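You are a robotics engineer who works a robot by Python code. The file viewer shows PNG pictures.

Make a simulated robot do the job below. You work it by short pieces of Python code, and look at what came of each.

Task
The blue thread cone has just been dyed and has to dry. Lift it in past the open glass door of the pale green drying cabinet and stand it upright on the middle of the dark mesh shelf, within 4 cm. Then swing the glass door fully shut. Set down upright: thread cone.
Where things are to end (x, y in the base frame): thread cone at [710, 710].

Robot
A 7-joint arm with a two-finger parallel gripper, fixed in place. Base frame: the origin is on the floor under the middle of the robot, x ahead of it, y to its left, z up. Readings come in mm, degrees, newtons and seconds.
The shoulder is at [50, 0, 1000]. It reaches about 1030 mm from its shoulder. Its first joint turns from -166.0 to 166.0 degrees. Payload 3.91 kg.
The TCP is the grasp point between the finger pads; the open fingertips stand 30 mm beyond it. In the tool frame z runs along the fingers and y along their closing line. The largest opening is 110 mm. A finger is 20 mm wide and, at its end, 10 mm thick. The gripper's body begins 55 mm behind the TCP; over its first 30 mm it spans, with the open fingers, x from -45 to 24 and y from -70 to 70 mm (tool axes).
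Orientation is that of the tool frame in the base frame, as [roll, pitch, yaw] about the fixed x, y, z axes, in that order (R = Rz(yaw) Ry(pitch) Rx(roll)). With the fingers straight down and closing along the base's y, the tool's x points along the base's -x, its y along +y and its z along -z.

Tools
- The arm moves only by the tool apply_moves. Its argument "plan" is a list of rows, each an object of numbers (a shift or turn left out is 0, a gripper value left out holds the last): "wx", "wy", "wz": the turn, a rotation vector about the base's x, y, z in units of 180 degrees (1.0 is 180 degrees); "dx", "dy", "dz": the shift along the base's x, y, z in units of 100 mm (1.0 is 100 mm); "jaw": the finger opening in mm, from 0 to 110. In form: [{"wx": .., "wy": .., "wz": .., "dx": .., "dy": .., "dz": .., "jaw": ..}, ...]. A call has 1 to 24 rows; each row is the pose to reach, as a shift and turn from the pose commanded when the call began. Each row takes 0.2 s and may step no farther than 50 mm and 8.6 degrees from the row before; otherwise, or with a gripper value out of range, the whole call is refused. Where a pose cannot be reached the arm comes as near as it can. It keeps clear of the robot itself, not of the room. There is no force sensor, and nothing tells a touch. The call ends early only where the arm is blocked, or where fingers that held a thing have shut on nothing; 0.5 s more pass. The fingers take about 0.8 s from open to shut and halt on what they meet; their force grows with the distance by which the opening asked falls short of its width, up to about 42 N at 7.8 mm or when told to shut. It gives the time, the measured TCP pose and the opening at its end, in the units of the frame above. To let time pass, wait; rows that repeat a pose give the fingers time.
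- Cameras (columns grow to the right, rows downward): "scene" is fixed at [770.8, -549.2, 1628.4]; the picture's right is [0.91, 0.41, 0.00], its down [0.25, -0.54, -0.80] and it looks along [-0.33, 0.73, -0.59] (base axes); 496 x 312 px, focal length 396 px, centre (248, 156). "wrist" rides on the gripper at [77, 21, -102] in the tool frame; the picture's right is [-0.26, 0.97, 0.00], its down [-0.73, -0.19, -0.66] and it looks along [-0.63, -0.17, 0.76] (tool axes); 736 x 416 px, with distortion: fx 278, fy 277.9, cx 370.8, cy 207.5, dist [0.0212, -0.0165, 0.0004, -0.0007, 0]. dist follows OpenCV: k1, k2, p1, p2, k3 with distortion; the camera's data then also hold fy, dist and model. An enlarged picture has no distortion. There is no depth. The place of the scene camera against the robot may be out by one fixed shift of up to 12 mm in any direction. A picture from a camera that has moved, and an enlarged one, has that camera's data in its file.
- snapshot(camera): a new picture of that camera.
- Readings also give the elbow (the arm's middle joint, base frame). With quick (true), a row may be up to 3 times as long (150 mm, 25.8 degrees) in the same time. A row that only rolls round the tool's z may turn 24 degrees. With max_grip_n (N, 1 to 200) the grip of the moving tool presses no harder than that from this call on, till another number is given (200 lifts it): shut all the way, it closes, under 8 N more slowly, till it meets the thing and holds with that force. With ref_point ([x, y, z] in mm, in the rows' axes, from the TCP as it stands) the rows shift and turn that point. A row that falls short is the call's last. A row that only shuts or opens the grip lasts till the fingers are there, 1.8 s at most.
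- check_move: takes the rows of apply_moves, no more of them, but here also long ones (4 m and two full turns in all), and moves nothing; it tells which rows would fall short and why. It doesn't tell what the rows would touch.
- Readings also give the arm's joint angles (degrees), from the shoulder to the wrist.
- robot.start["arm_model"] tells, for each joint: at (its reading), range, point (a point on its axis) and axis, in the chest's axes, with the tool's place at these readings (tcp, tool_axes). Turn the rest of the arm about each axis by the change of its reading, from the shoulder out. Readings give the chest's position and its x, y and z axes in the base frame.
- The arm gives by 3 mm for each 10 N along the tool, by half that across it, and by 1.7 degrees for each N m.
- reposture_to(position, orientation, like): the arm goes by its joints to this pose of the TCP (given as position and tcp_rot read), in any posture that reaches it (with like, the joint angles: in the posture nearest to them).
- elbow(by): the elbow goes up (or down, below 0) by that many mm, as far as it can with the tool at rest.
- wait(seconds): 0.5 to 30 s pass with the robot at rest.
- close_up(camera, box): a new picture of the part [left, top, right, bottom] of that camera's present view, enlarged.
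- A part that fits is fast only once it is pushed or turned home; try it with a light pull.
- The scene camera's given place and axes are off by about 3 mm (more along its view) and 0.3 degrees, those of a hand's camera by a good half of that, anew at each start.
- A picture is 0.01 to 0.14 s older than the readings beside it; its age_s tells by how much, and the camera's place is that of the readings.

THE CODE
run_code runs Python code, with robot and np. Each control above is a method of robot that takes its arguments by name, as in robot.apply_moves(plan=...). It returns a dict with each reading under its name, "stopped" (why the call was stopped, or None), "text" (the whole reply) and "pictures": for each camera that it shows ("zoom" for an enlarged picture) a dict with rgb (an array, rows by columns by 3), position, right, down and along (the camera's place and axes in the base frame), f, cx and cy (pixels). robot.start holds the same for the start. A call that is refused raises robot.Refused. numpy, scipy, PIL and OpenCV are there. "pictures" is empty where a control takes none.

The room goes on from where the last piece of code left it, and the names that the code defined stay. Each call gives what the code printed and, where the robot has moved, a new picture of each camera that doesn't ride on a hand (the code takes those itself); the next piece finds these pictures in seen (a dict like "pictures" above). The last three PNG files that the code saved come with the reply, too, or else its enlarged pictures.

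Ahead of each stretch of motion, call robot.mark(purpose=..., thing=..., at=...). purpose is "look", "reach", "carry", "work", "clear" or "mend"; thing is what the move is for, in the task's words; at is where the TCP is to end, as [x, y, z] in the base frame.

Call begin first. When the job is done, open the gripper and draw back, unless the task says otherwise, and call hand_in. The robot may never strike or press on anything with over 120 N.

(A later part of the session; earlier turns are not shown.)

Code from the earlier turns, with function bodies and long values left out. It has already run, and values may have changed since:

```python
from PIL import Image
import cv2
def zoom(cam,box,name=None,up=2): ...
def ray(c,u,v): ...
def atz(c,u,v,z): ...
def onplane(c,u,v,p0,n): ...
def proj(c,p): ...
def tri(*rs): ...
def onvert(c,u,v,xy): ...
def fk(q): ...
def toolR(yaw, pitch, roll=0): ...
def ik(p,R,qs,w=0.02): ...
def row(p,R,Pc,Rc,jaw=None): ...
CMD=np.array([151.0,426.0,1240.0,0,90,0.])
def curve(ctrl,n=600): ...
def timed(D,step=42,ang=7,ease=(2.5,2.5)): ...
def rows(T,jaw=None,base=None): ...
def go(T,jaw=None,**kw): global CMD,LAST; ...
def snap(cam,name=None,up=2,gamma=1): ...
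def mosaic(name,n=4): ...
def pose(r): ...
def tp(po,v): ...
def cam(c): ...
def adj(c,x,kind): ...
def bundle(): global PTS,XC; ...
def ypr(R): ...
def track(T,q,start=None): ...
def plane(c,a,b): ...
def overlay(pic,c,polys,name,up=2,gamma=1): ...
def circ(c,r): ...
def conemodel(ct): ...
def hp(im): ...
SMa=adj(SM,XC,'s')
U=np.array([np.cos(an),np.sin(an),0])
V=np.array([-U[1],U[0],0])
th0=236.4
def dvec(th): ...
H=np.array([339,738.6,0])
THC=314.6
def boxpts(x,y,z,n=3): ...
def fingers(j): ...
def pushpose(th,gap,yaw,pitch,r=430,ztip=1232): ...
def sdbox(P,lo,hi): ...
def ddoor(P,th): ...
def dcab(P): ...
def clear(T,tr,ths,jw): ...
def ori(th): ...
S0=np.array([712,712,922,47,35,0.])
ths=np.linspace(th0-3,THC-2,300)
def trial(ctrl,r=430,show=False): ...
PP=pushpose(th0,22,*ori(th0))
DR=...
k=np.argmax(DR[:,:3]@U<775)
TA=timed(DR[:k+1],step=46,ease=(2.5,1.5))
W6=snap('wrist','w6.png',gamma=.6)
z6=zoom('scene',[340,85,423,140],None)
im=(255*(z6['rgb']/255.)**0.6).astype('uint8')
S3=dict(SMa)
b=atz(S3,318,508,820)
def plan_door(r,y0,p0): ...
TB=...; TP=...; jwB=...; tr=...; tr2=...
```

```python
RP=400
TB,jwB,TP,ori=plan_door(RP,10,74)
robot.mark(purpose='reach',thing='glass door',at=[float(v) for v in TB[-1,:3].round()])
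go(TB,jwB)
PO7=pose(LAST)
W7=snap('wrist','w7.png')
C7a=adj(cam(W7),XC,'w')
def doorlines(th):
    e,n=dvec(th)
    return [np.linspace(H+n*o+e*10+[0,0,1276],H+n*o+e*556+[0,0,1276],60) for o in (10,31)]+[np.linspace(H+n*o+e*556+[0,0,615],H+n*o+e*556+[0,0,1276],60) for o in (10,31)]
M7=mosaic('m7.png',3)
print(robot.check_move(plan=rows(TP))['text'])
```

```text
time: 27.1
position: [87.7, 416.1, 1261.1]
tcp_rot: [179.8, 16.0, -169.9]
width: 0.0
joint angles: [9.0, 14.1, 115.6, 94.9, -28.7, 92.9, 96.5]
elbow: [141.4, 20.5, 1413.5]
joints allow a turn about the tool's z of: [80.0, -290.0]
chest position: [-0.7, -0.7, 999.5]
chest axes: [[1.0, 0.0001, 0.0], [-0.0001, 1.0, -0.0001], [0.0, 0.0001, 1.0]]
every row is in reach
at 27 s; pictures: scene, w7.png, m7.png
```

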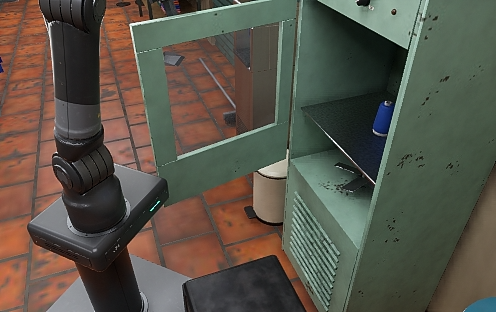

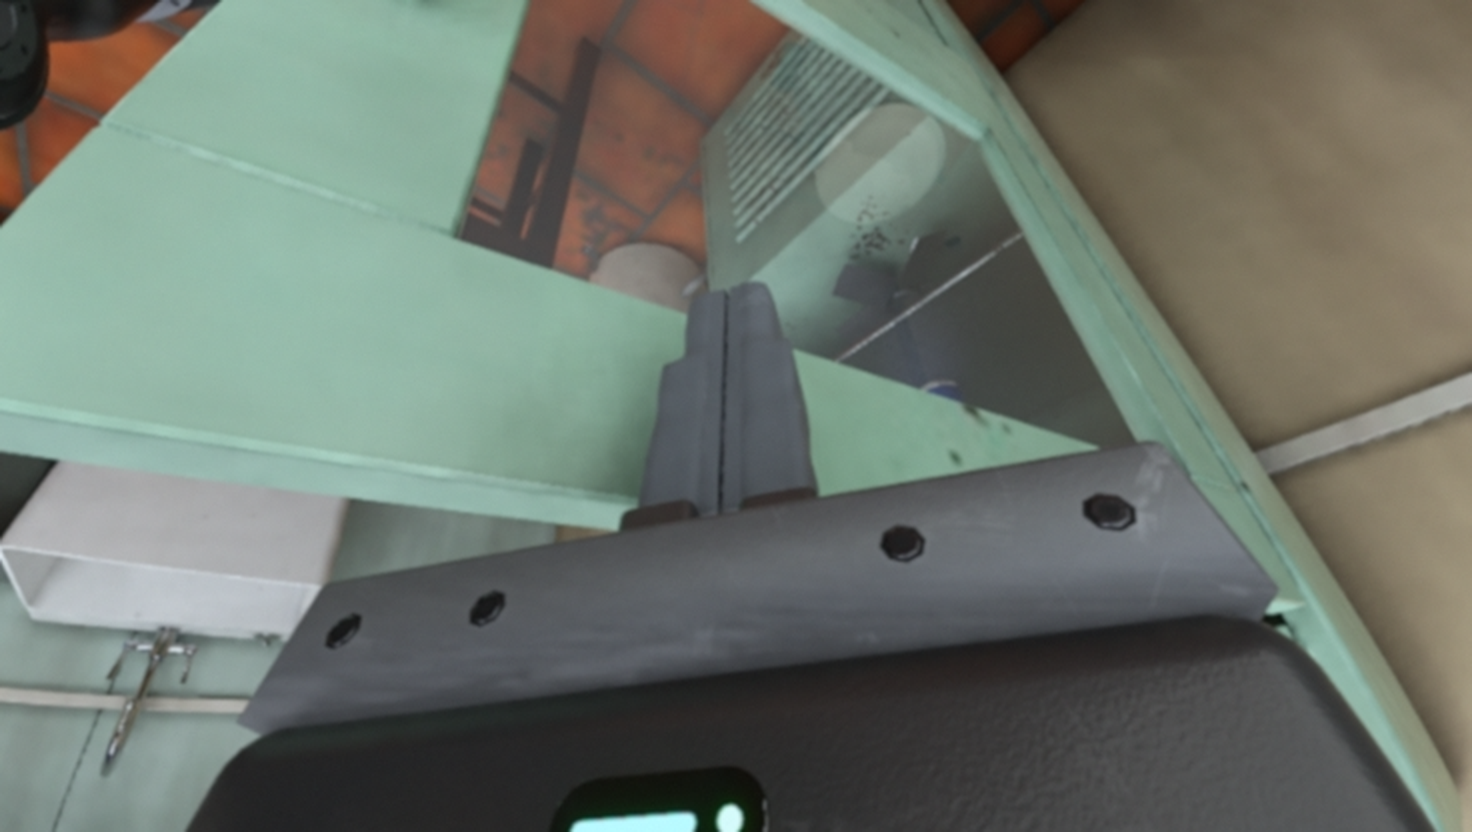

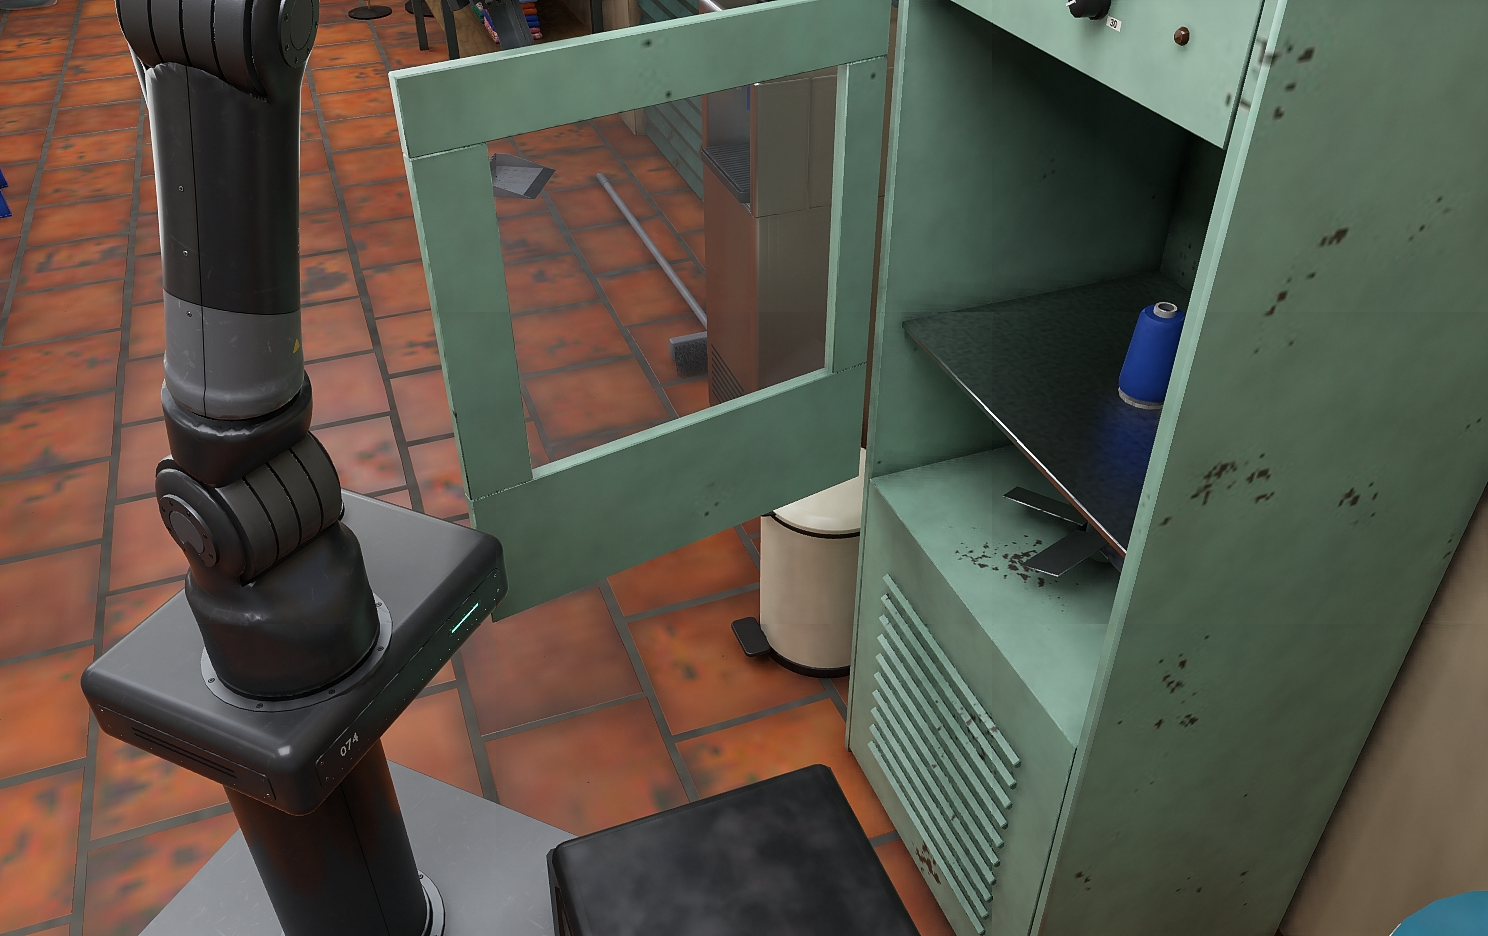

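```python
ths2=np.linspace(th0-3,THC-1.6,300)
TP=timed(np.array([np.r_[pushpose(t,0,*ori(t),r=RP),t] for t in ths2]),step=31,ease=(5,6))
tr2=track(TP,np.array(LAST['joint angles']));c=clear(TP,tr2,np.maximum(TP[:,6],th0),[0]*len(TP))
print(len(TP));print(np.c_[TP[:,:5],tr2[:,:8],c][::2])
if c[:,1].min()>20 and c[:,2:4].min()>45 and len(TP)<=24:
    robot.mark(purpose='work',thing='glass door',at=[float(v) for v in pushpose(THC,0,*ori(THC),r=RP)[:3].round()])
    go(TP)
    PO8=pose(LAST)
    W8=snap('wrist','w8.png')
    M8=mosaic('m8.png',4)
```

```text
24
[[  91.6  416.5 1260.8   10.    74.     9.    14.2  115.2   95.   -28.8   92.9   96.     0.    18.    34.   179.9   74.9  366.2  383.1]
 [ 111.1  402.7 1260.8   10.4   73.6   12.1   18.2  119.4   97.1  -32.1   94.1   96.8    0.    -0.    28.3  182.1   67.1  358.3  377.7]
 [ 151.9  377.7 1260.3   13.5   70.4   17.3   24.9  125.9  101.4  -39.5   95.6   95.     0.    -0.    27.4  161.    68.2  347.8  372.4]
 [ 206.6  353.7 1259.5   17.3   66.4   22.2   31.7  129.9  105.3  -47.6   96.3   89.9    0.    -0.    29.6  159.1   70.1  332.8  359.5]
 [ 264.3  338.4 1258.6   21.1   62.4   25.7   37.4  130.6  107.4  -55.3   95.4   82.9    0.    -0.    31.6  176.3   72.7  310.5  338.5]
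 [ 323.7  332.  1257.6   24.9   58.5   27.8   42.   129.   107.7  -62.8   92.7   75.     0.    -0.    35.   208.5   75.8  281.   309.9]
 [ 383.4  334.7 1256.4   28.7   54.5   28.1   45.8  125.7  106.3  -69.7   88.7   67.2    0.    -0.    39.   249.8   79.2  237.9  274.4]
 [ 441.9  346.5 1255.2   32.5   50.6   26.7   49.   121.4  103.2  -75.9   83.7   59.8    0.    -0.    43.6  293.8   82.8  189.8  232.9]
 [ 498.   367.  1253.8   36.3   46.6   23.6   52.   116.7   98.5  -81.3   78.4   52.9    0.    -0.    48.6  341.2   86.3  140.1  186.5]
 [ 548.2  394.5 1252.4   40.    42.8   19.2   54.8  112.5   92.7  -85.8   73.1   46.6    0.    -0.    54.6  386.3   89.2   96.1  138.4]
 [ 580.5  417.8 1251.4   42.5   40.2   15.6   56.9  109.8   87.9  -88.4   69.5   42.2    0.    -0.    59.2  416.5   90.9   65.1  103.4]
 [ 595.7  430.6 1250.8   43.7   38.9   13.5   57.9  108.6   85.3  -89.5   67.7   40.     0.    -0.    61.   431.1   91.6   48.3   85.5]]
time: 32.5
position: [597.3, 431.9, 1249.5]
tcp_rot: [179.7, 51.2, -136.5]
width: 0.0
joint angles: [13.3, 58.0, 108.4, 84.9, -89.6, 67.4, 39.9]
elbow: [401.8, -45.0, 1232.1]
joints allow a turn about the tool's z of: [130.0, -210.0]
chest position: [-0.6, -0.8, 999.5]
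chest axes: [[1.0, 0.0001, -0.0001], [-0.0001, 1.0, 0.0], [0.0001, 0.0, 1.0]]
at 33 s; pictures: scene, w8.png, m8.png
```

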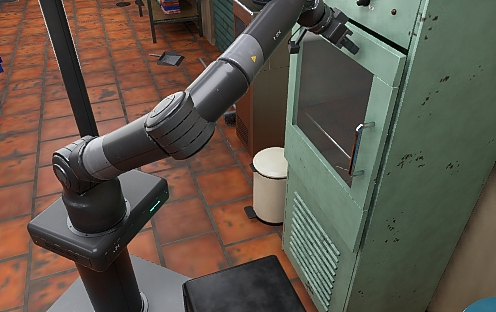

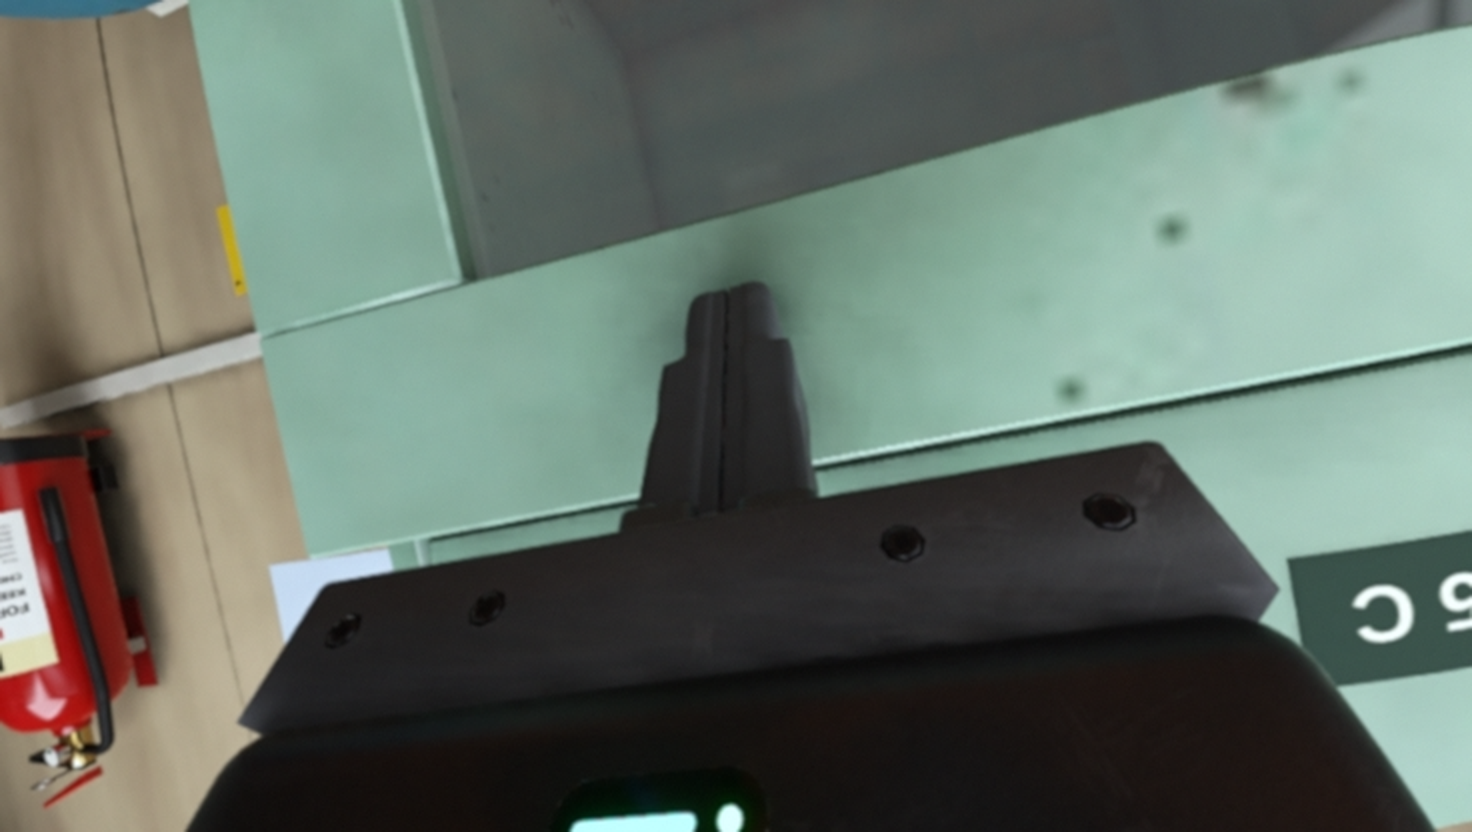

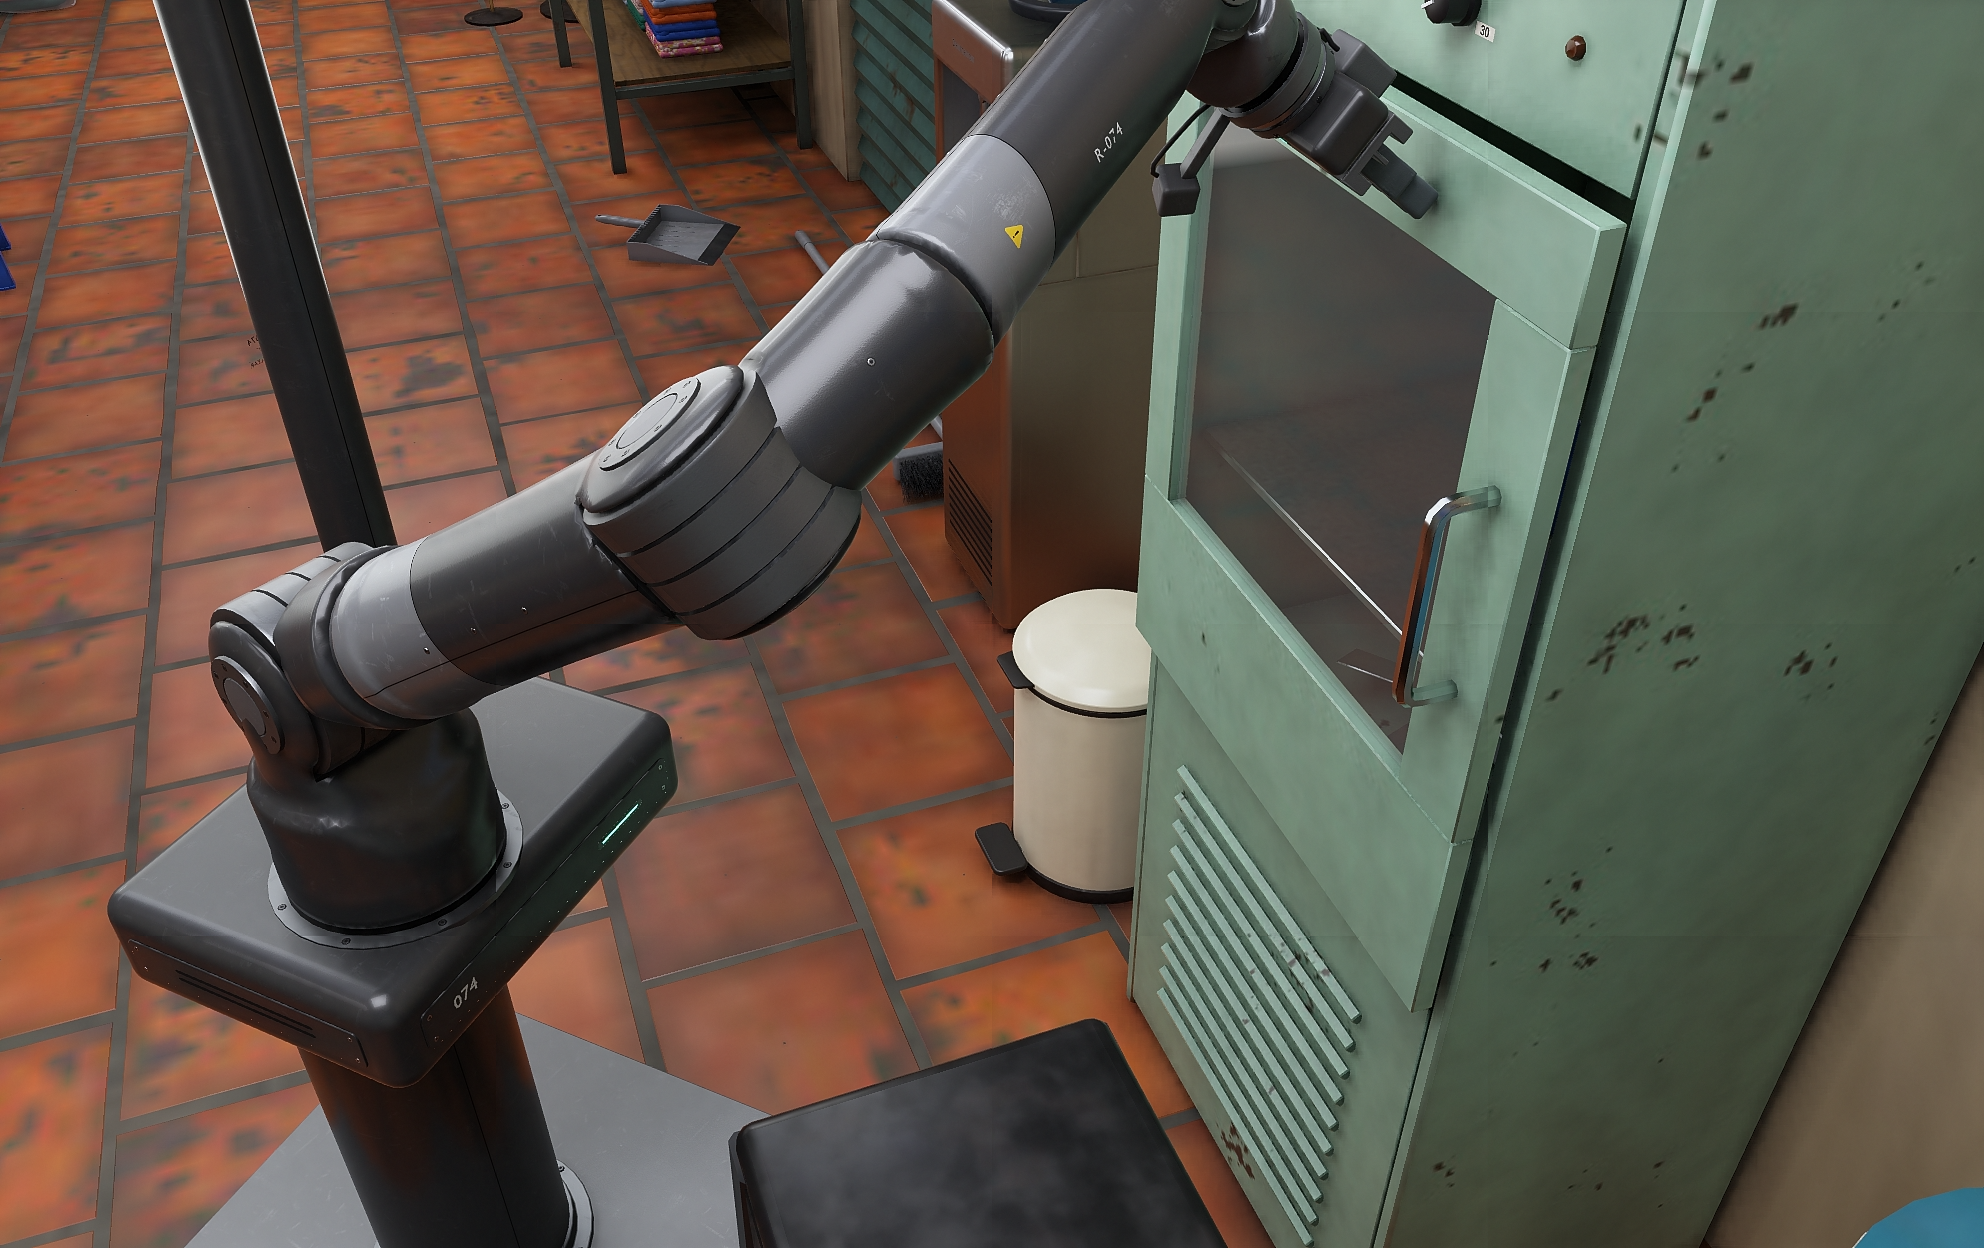

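```python
z8=zoom('scene',[345,25,428,77],'z8.png',3)
for nm,uv in dict(innerTop=(1627,225),outerTop=(1598,233),in2=(1400,90),out2=(1400,106)).items():
    for z in (1275,):
        p=atz(SMa,*uv,z);print(nm,z,(p@U).round(1),(p@V).round(1))
for nm,uv in dict(innerTop=(1627,225),outerTop=(1598,233),wallOut=(1652,236)).items():
    p=onplane(SMa,*uv,-270*V,V);print(nm,(p@U).round(1),p[2].round(1))
print('tip u',((fingers(0)@PO8[1].T+PO8[0])@U).max())
```

```text
innerTop 1275 774.0 -270.4
outerTop 1275 751.9 -274.1
in2 1275 779.3 -29.2
out2 1275 762.1 -56.8
innerTop 774.4 1274.8
outerTop 755.6 1272.9
wallOut 794.0 1265.5
tip u 758.3476430313888
at 33 s; pictures: z8.png
```

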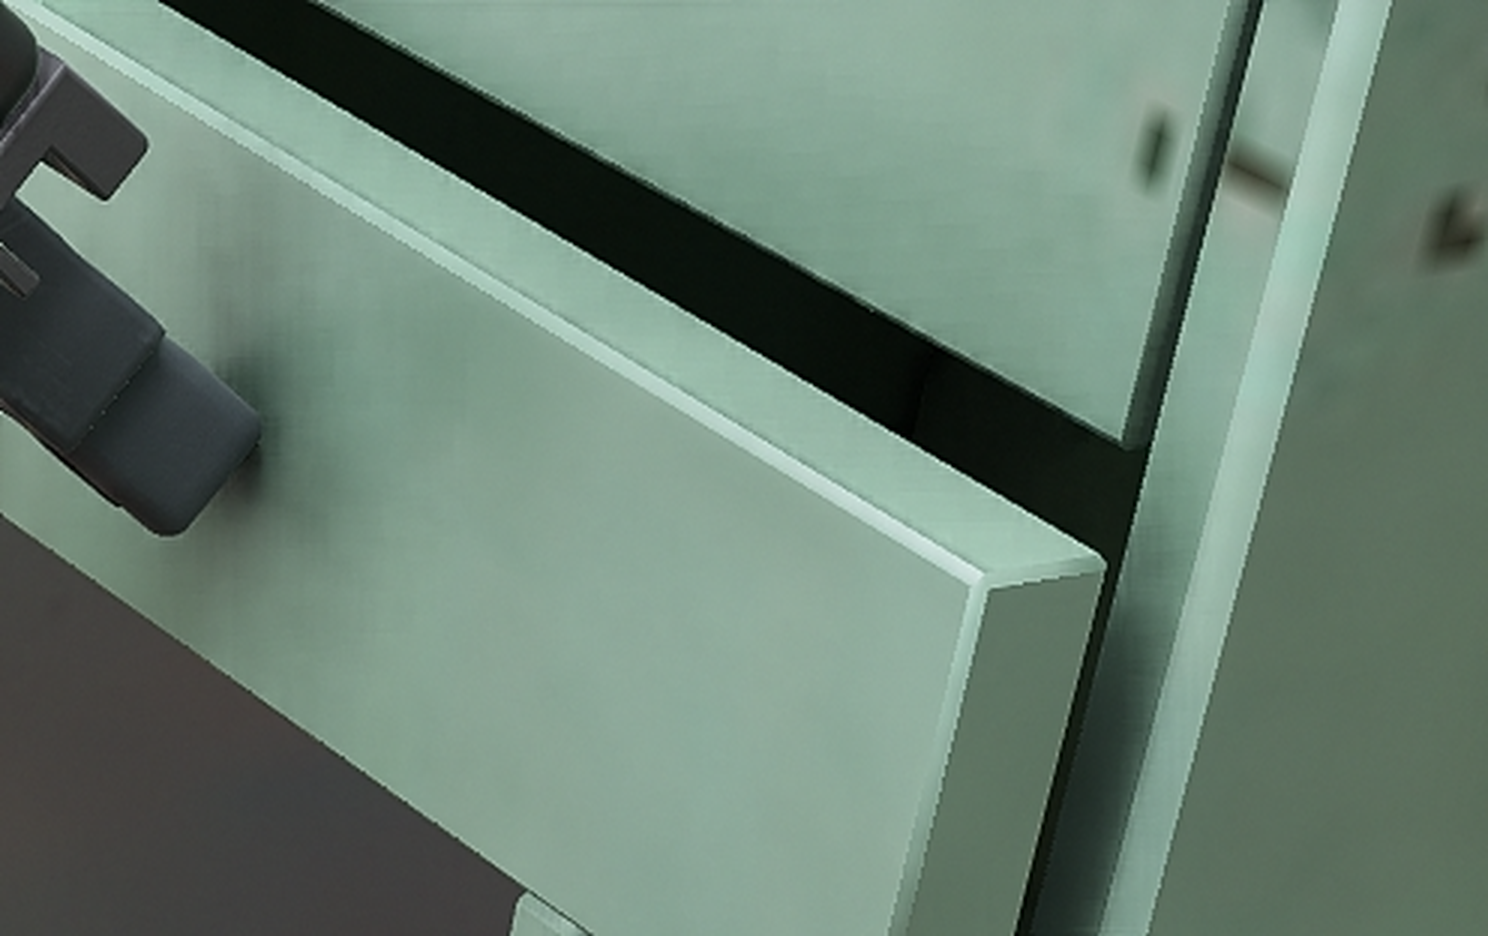

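```python
B8=CMD.copy()
T=np.array([B8+np.r_[U*d,0,0,0] for d in (4,9,13,15.5)])
robot.mark(purpose='work',thing='glass door',at=[float(v) for v in T[-1,:3].round()])
go(T)
PO9=pose(LAST);print('cmd',CMD,'moved',(PO9[0]-PO8[0])@U)
z9=zoom('scene',[345,25,428,77],'z9.png',3)
z9b=zoom('scene',[320,215,403,267],'z9b.png',2)
W9=snap('wrist','w9.png')
```

```text
time: 33.5
position: [602.8, 436.9, 1250.7]
tcp_rot: [179.9, 50.5, -136.3]
width: 0.0
joint angles: [11.5, 58.5, 108.0, 82.6, -89.6, 68.5, 38.5]
elbow: [404.1, -31.6, 1228.6]
joints allow a turn about the tool's z of: [130.0, -210.0]
chest position: [-1.0, -1.1, 999.5]
chest axes: [[1.0, 0.0001, 0.0004], [-0.0001, 1.0, 0.0005], [-0.0004, -0.0005, 1.0]]
cmd [ 608.6  443.2 1250.8   43.9   38.7    0. ] moved 7.426908517926293
at 34 s; pictures: scene, z9.png, z9b.png, w9.png
```

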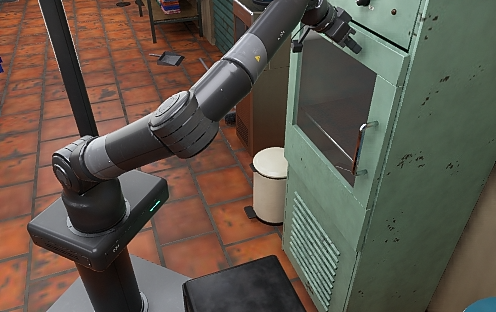

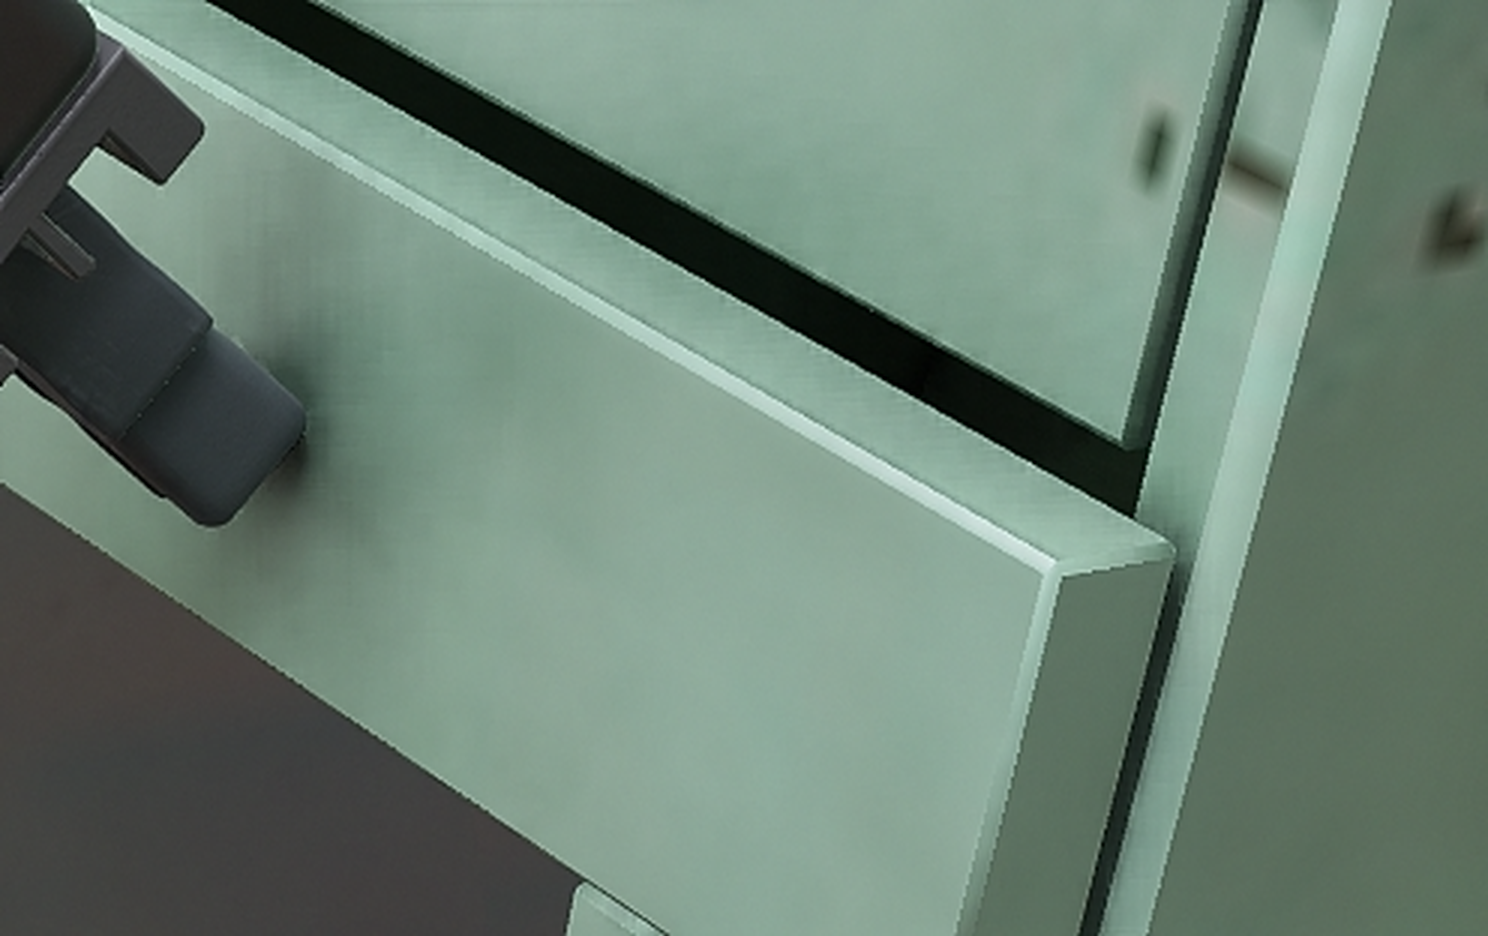

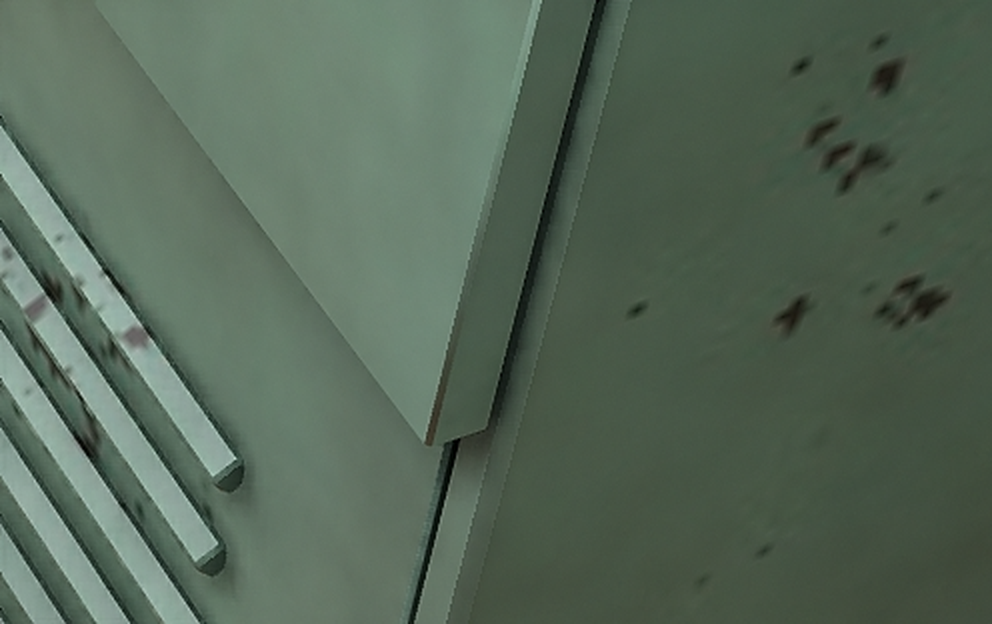

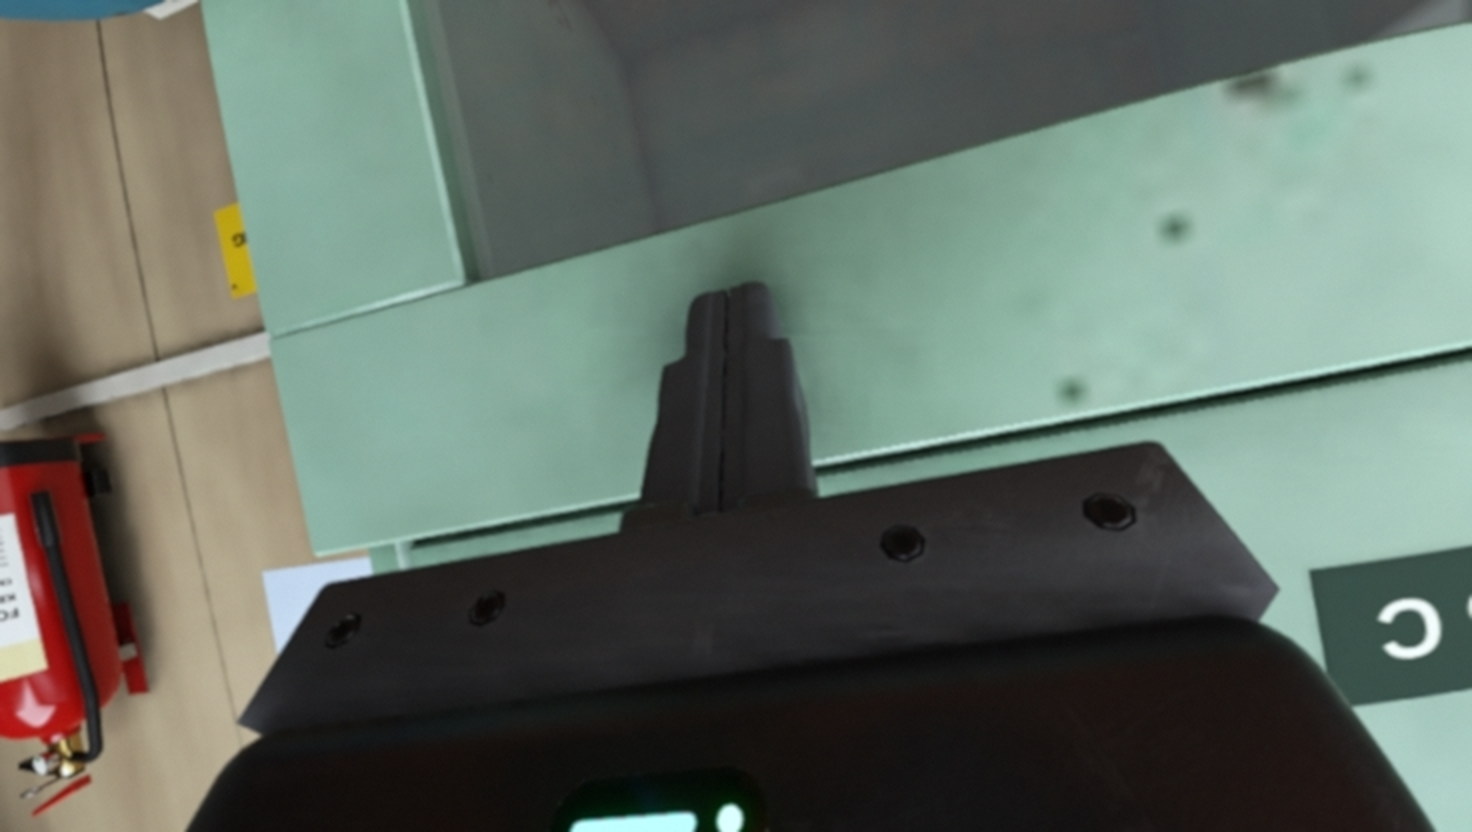

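```python
def edgefit(z,a,b,sign,up=3,hw=5):
    g=cv2.cvtColor(z['rgb'],cv2.COLOR_RGB2GRAY).astype(float);a=np.array(a)/up;b=np.array(b)/up;P=[]
    for u in range(int(a[0]),int(b[0])):
        v=int(round(a[1]+(b[1]-a[1])*(u-a[0])/(b[0]-a[0])))
        if v-hw<0 or v+hw+1>g.shape[0]:continue
        d=np.maximum(sign*np.diff(g[v-hw:v+hw+1,u]),0)**2;P.append((u+.5,v-hw+1+(d*np.arange(2*hw)).sum()/d.sum()))
    P=np.array(P);k=np.polyfit(P[:,0],P[:,1],1);c=adj(cam(z),XC,'s')
    p,q=[atz(c,u,np.polyval(k,u),1275) for u in (P[0,0],P[-1,0])];return round(np.degrees(np.arctan2(*(q-p)[1::-1])),2)
print('door now',edgefit(z9,(205,0),(1120,507),1),'panel',edgefit(z9,(308,0),(1110,438),-1),'door before',edgefit(z8,(158,0),(1090,546),1))
```

```text
door now -45.12 panel -45.08 door before -46.25
at 34 s; pictures: none, as the robot has not moved
```

```python
E=CMD+np.r_[-U*150,0,0,0]+[0,0,-20,0,0,0]
T=timed(curve([CMD,CMD+np.r_[-U*75,0,0,0],E]),step=40,ease=(2.5,2.5));jw=np.clip((np.arange(len(T))-1)*37,0,110)
robot.mark(purpose='clear',thing='glass door',at=[float(v) for v in E[:3].round()])
go(T,jw)
z10=zoom('scene',[345,25,428,77],'z10.png',2)
print('door',edgefit(z10,(205,0),(1120,507),1))
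W10=snap('wrist','w10.png',gamma=.7)
print('expected cone top px',proj(adj(cam(W10),XC,'w'),[711.7,711.3,970.9])*2)
M10=mosaic('m10.png',3)
```

```text
time: 35.4
position: [501.8, 336.1, 1230.0]
tcp_rot: [179.9, 51.3, -136.4]
width: 100.2
joint angles: [32.0, 58.9, 121.0, 109.2, -87.4, 69.1, 50.1]
elbow: [364.2, -155.1, 1232.8]
joints allow a turn about the tool's z of: [120.0, -220.0]
chest position: [-0.7, -0.7, 999.5]
chest axes: [[1.0, 0.0001, 0.0], [-0.0001, 1.0, -0.0001], [0.0, 0.0001, 1.0]]
door -45.12
expected cone top px [887.1  72.7]
at 35 s; pictures: scene, z10.png, w10.png, m10.png
```

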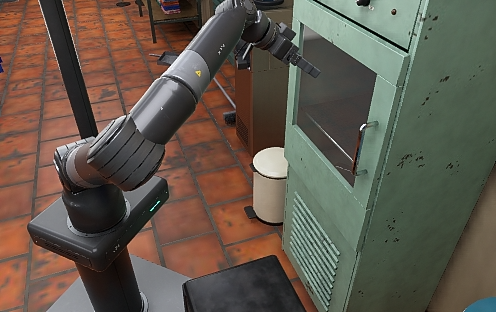

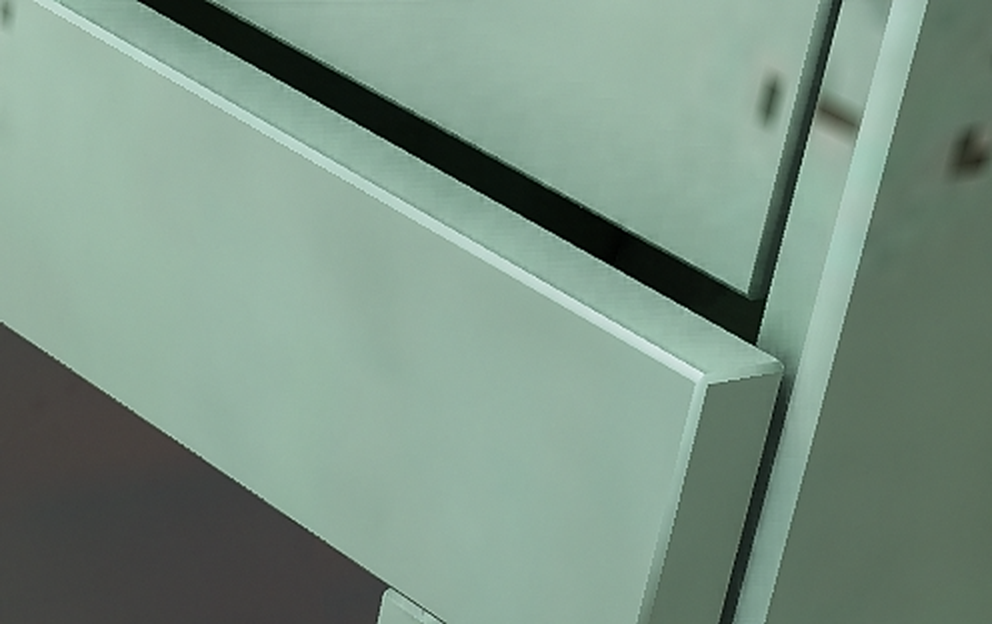

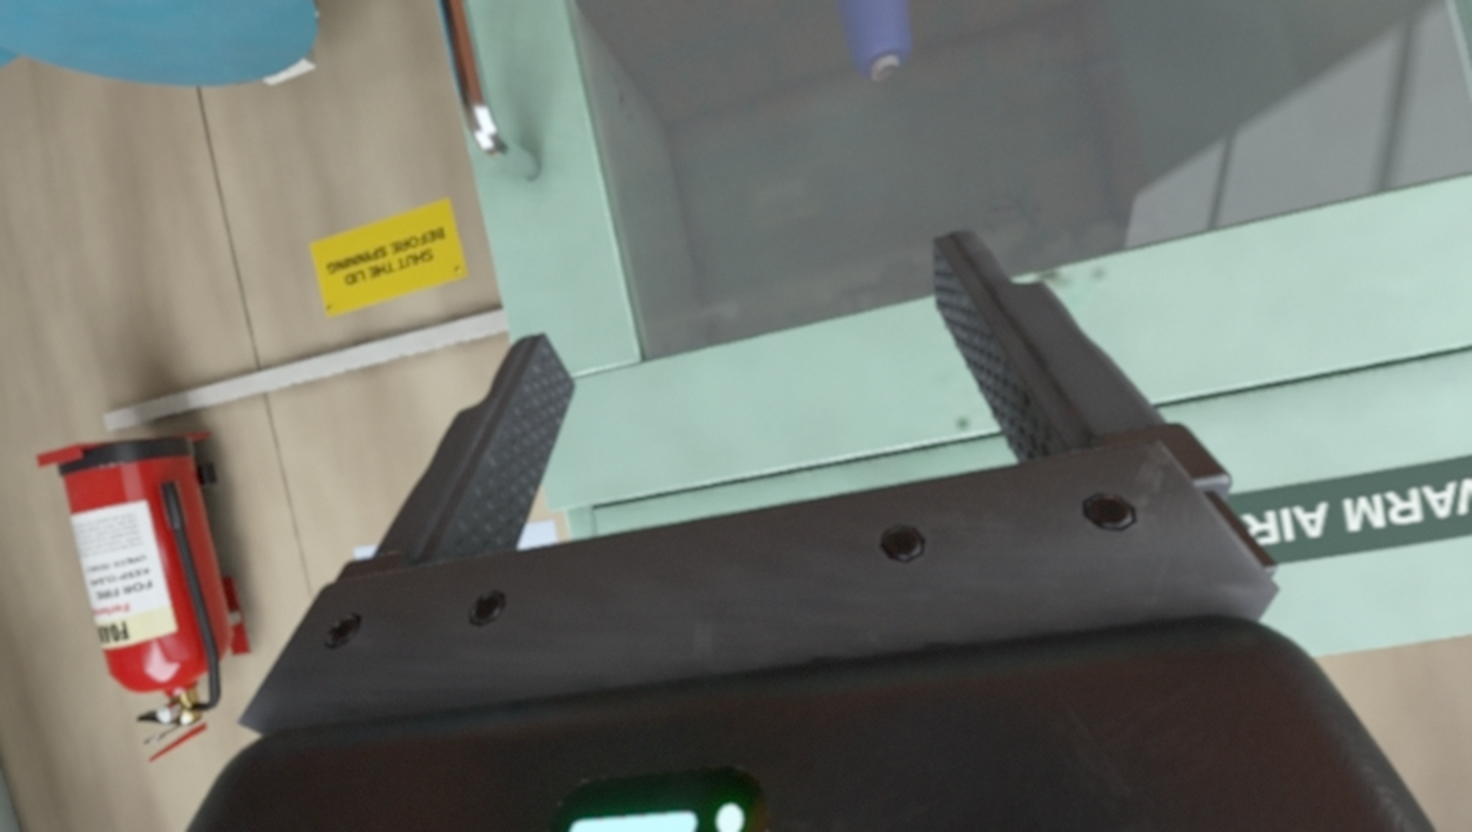

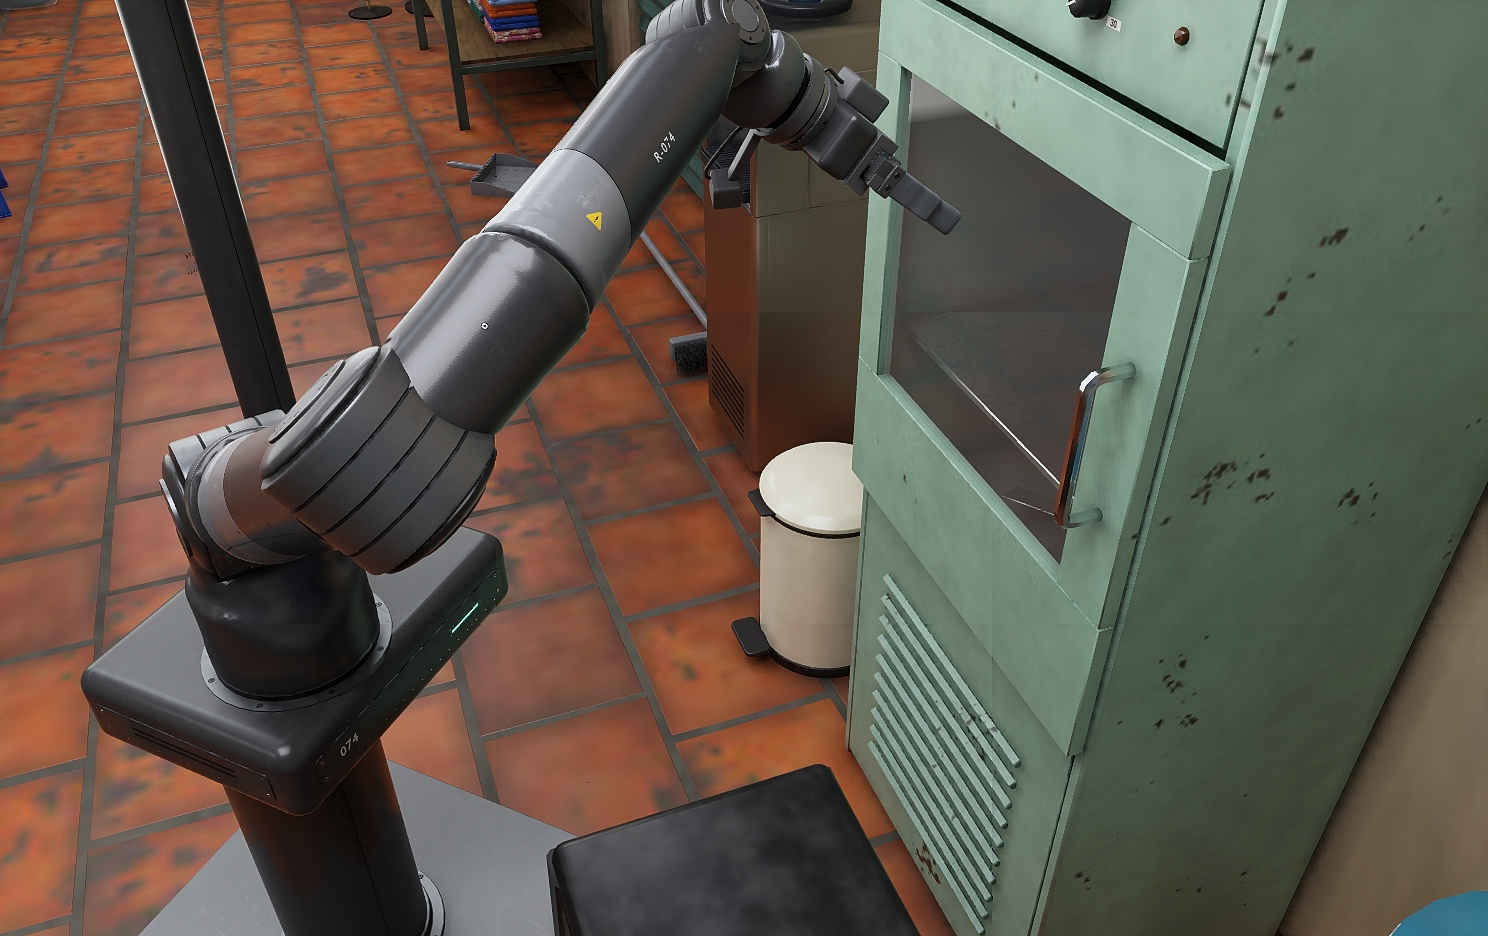

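Request:
hand_in()

```text
Handed in.
```

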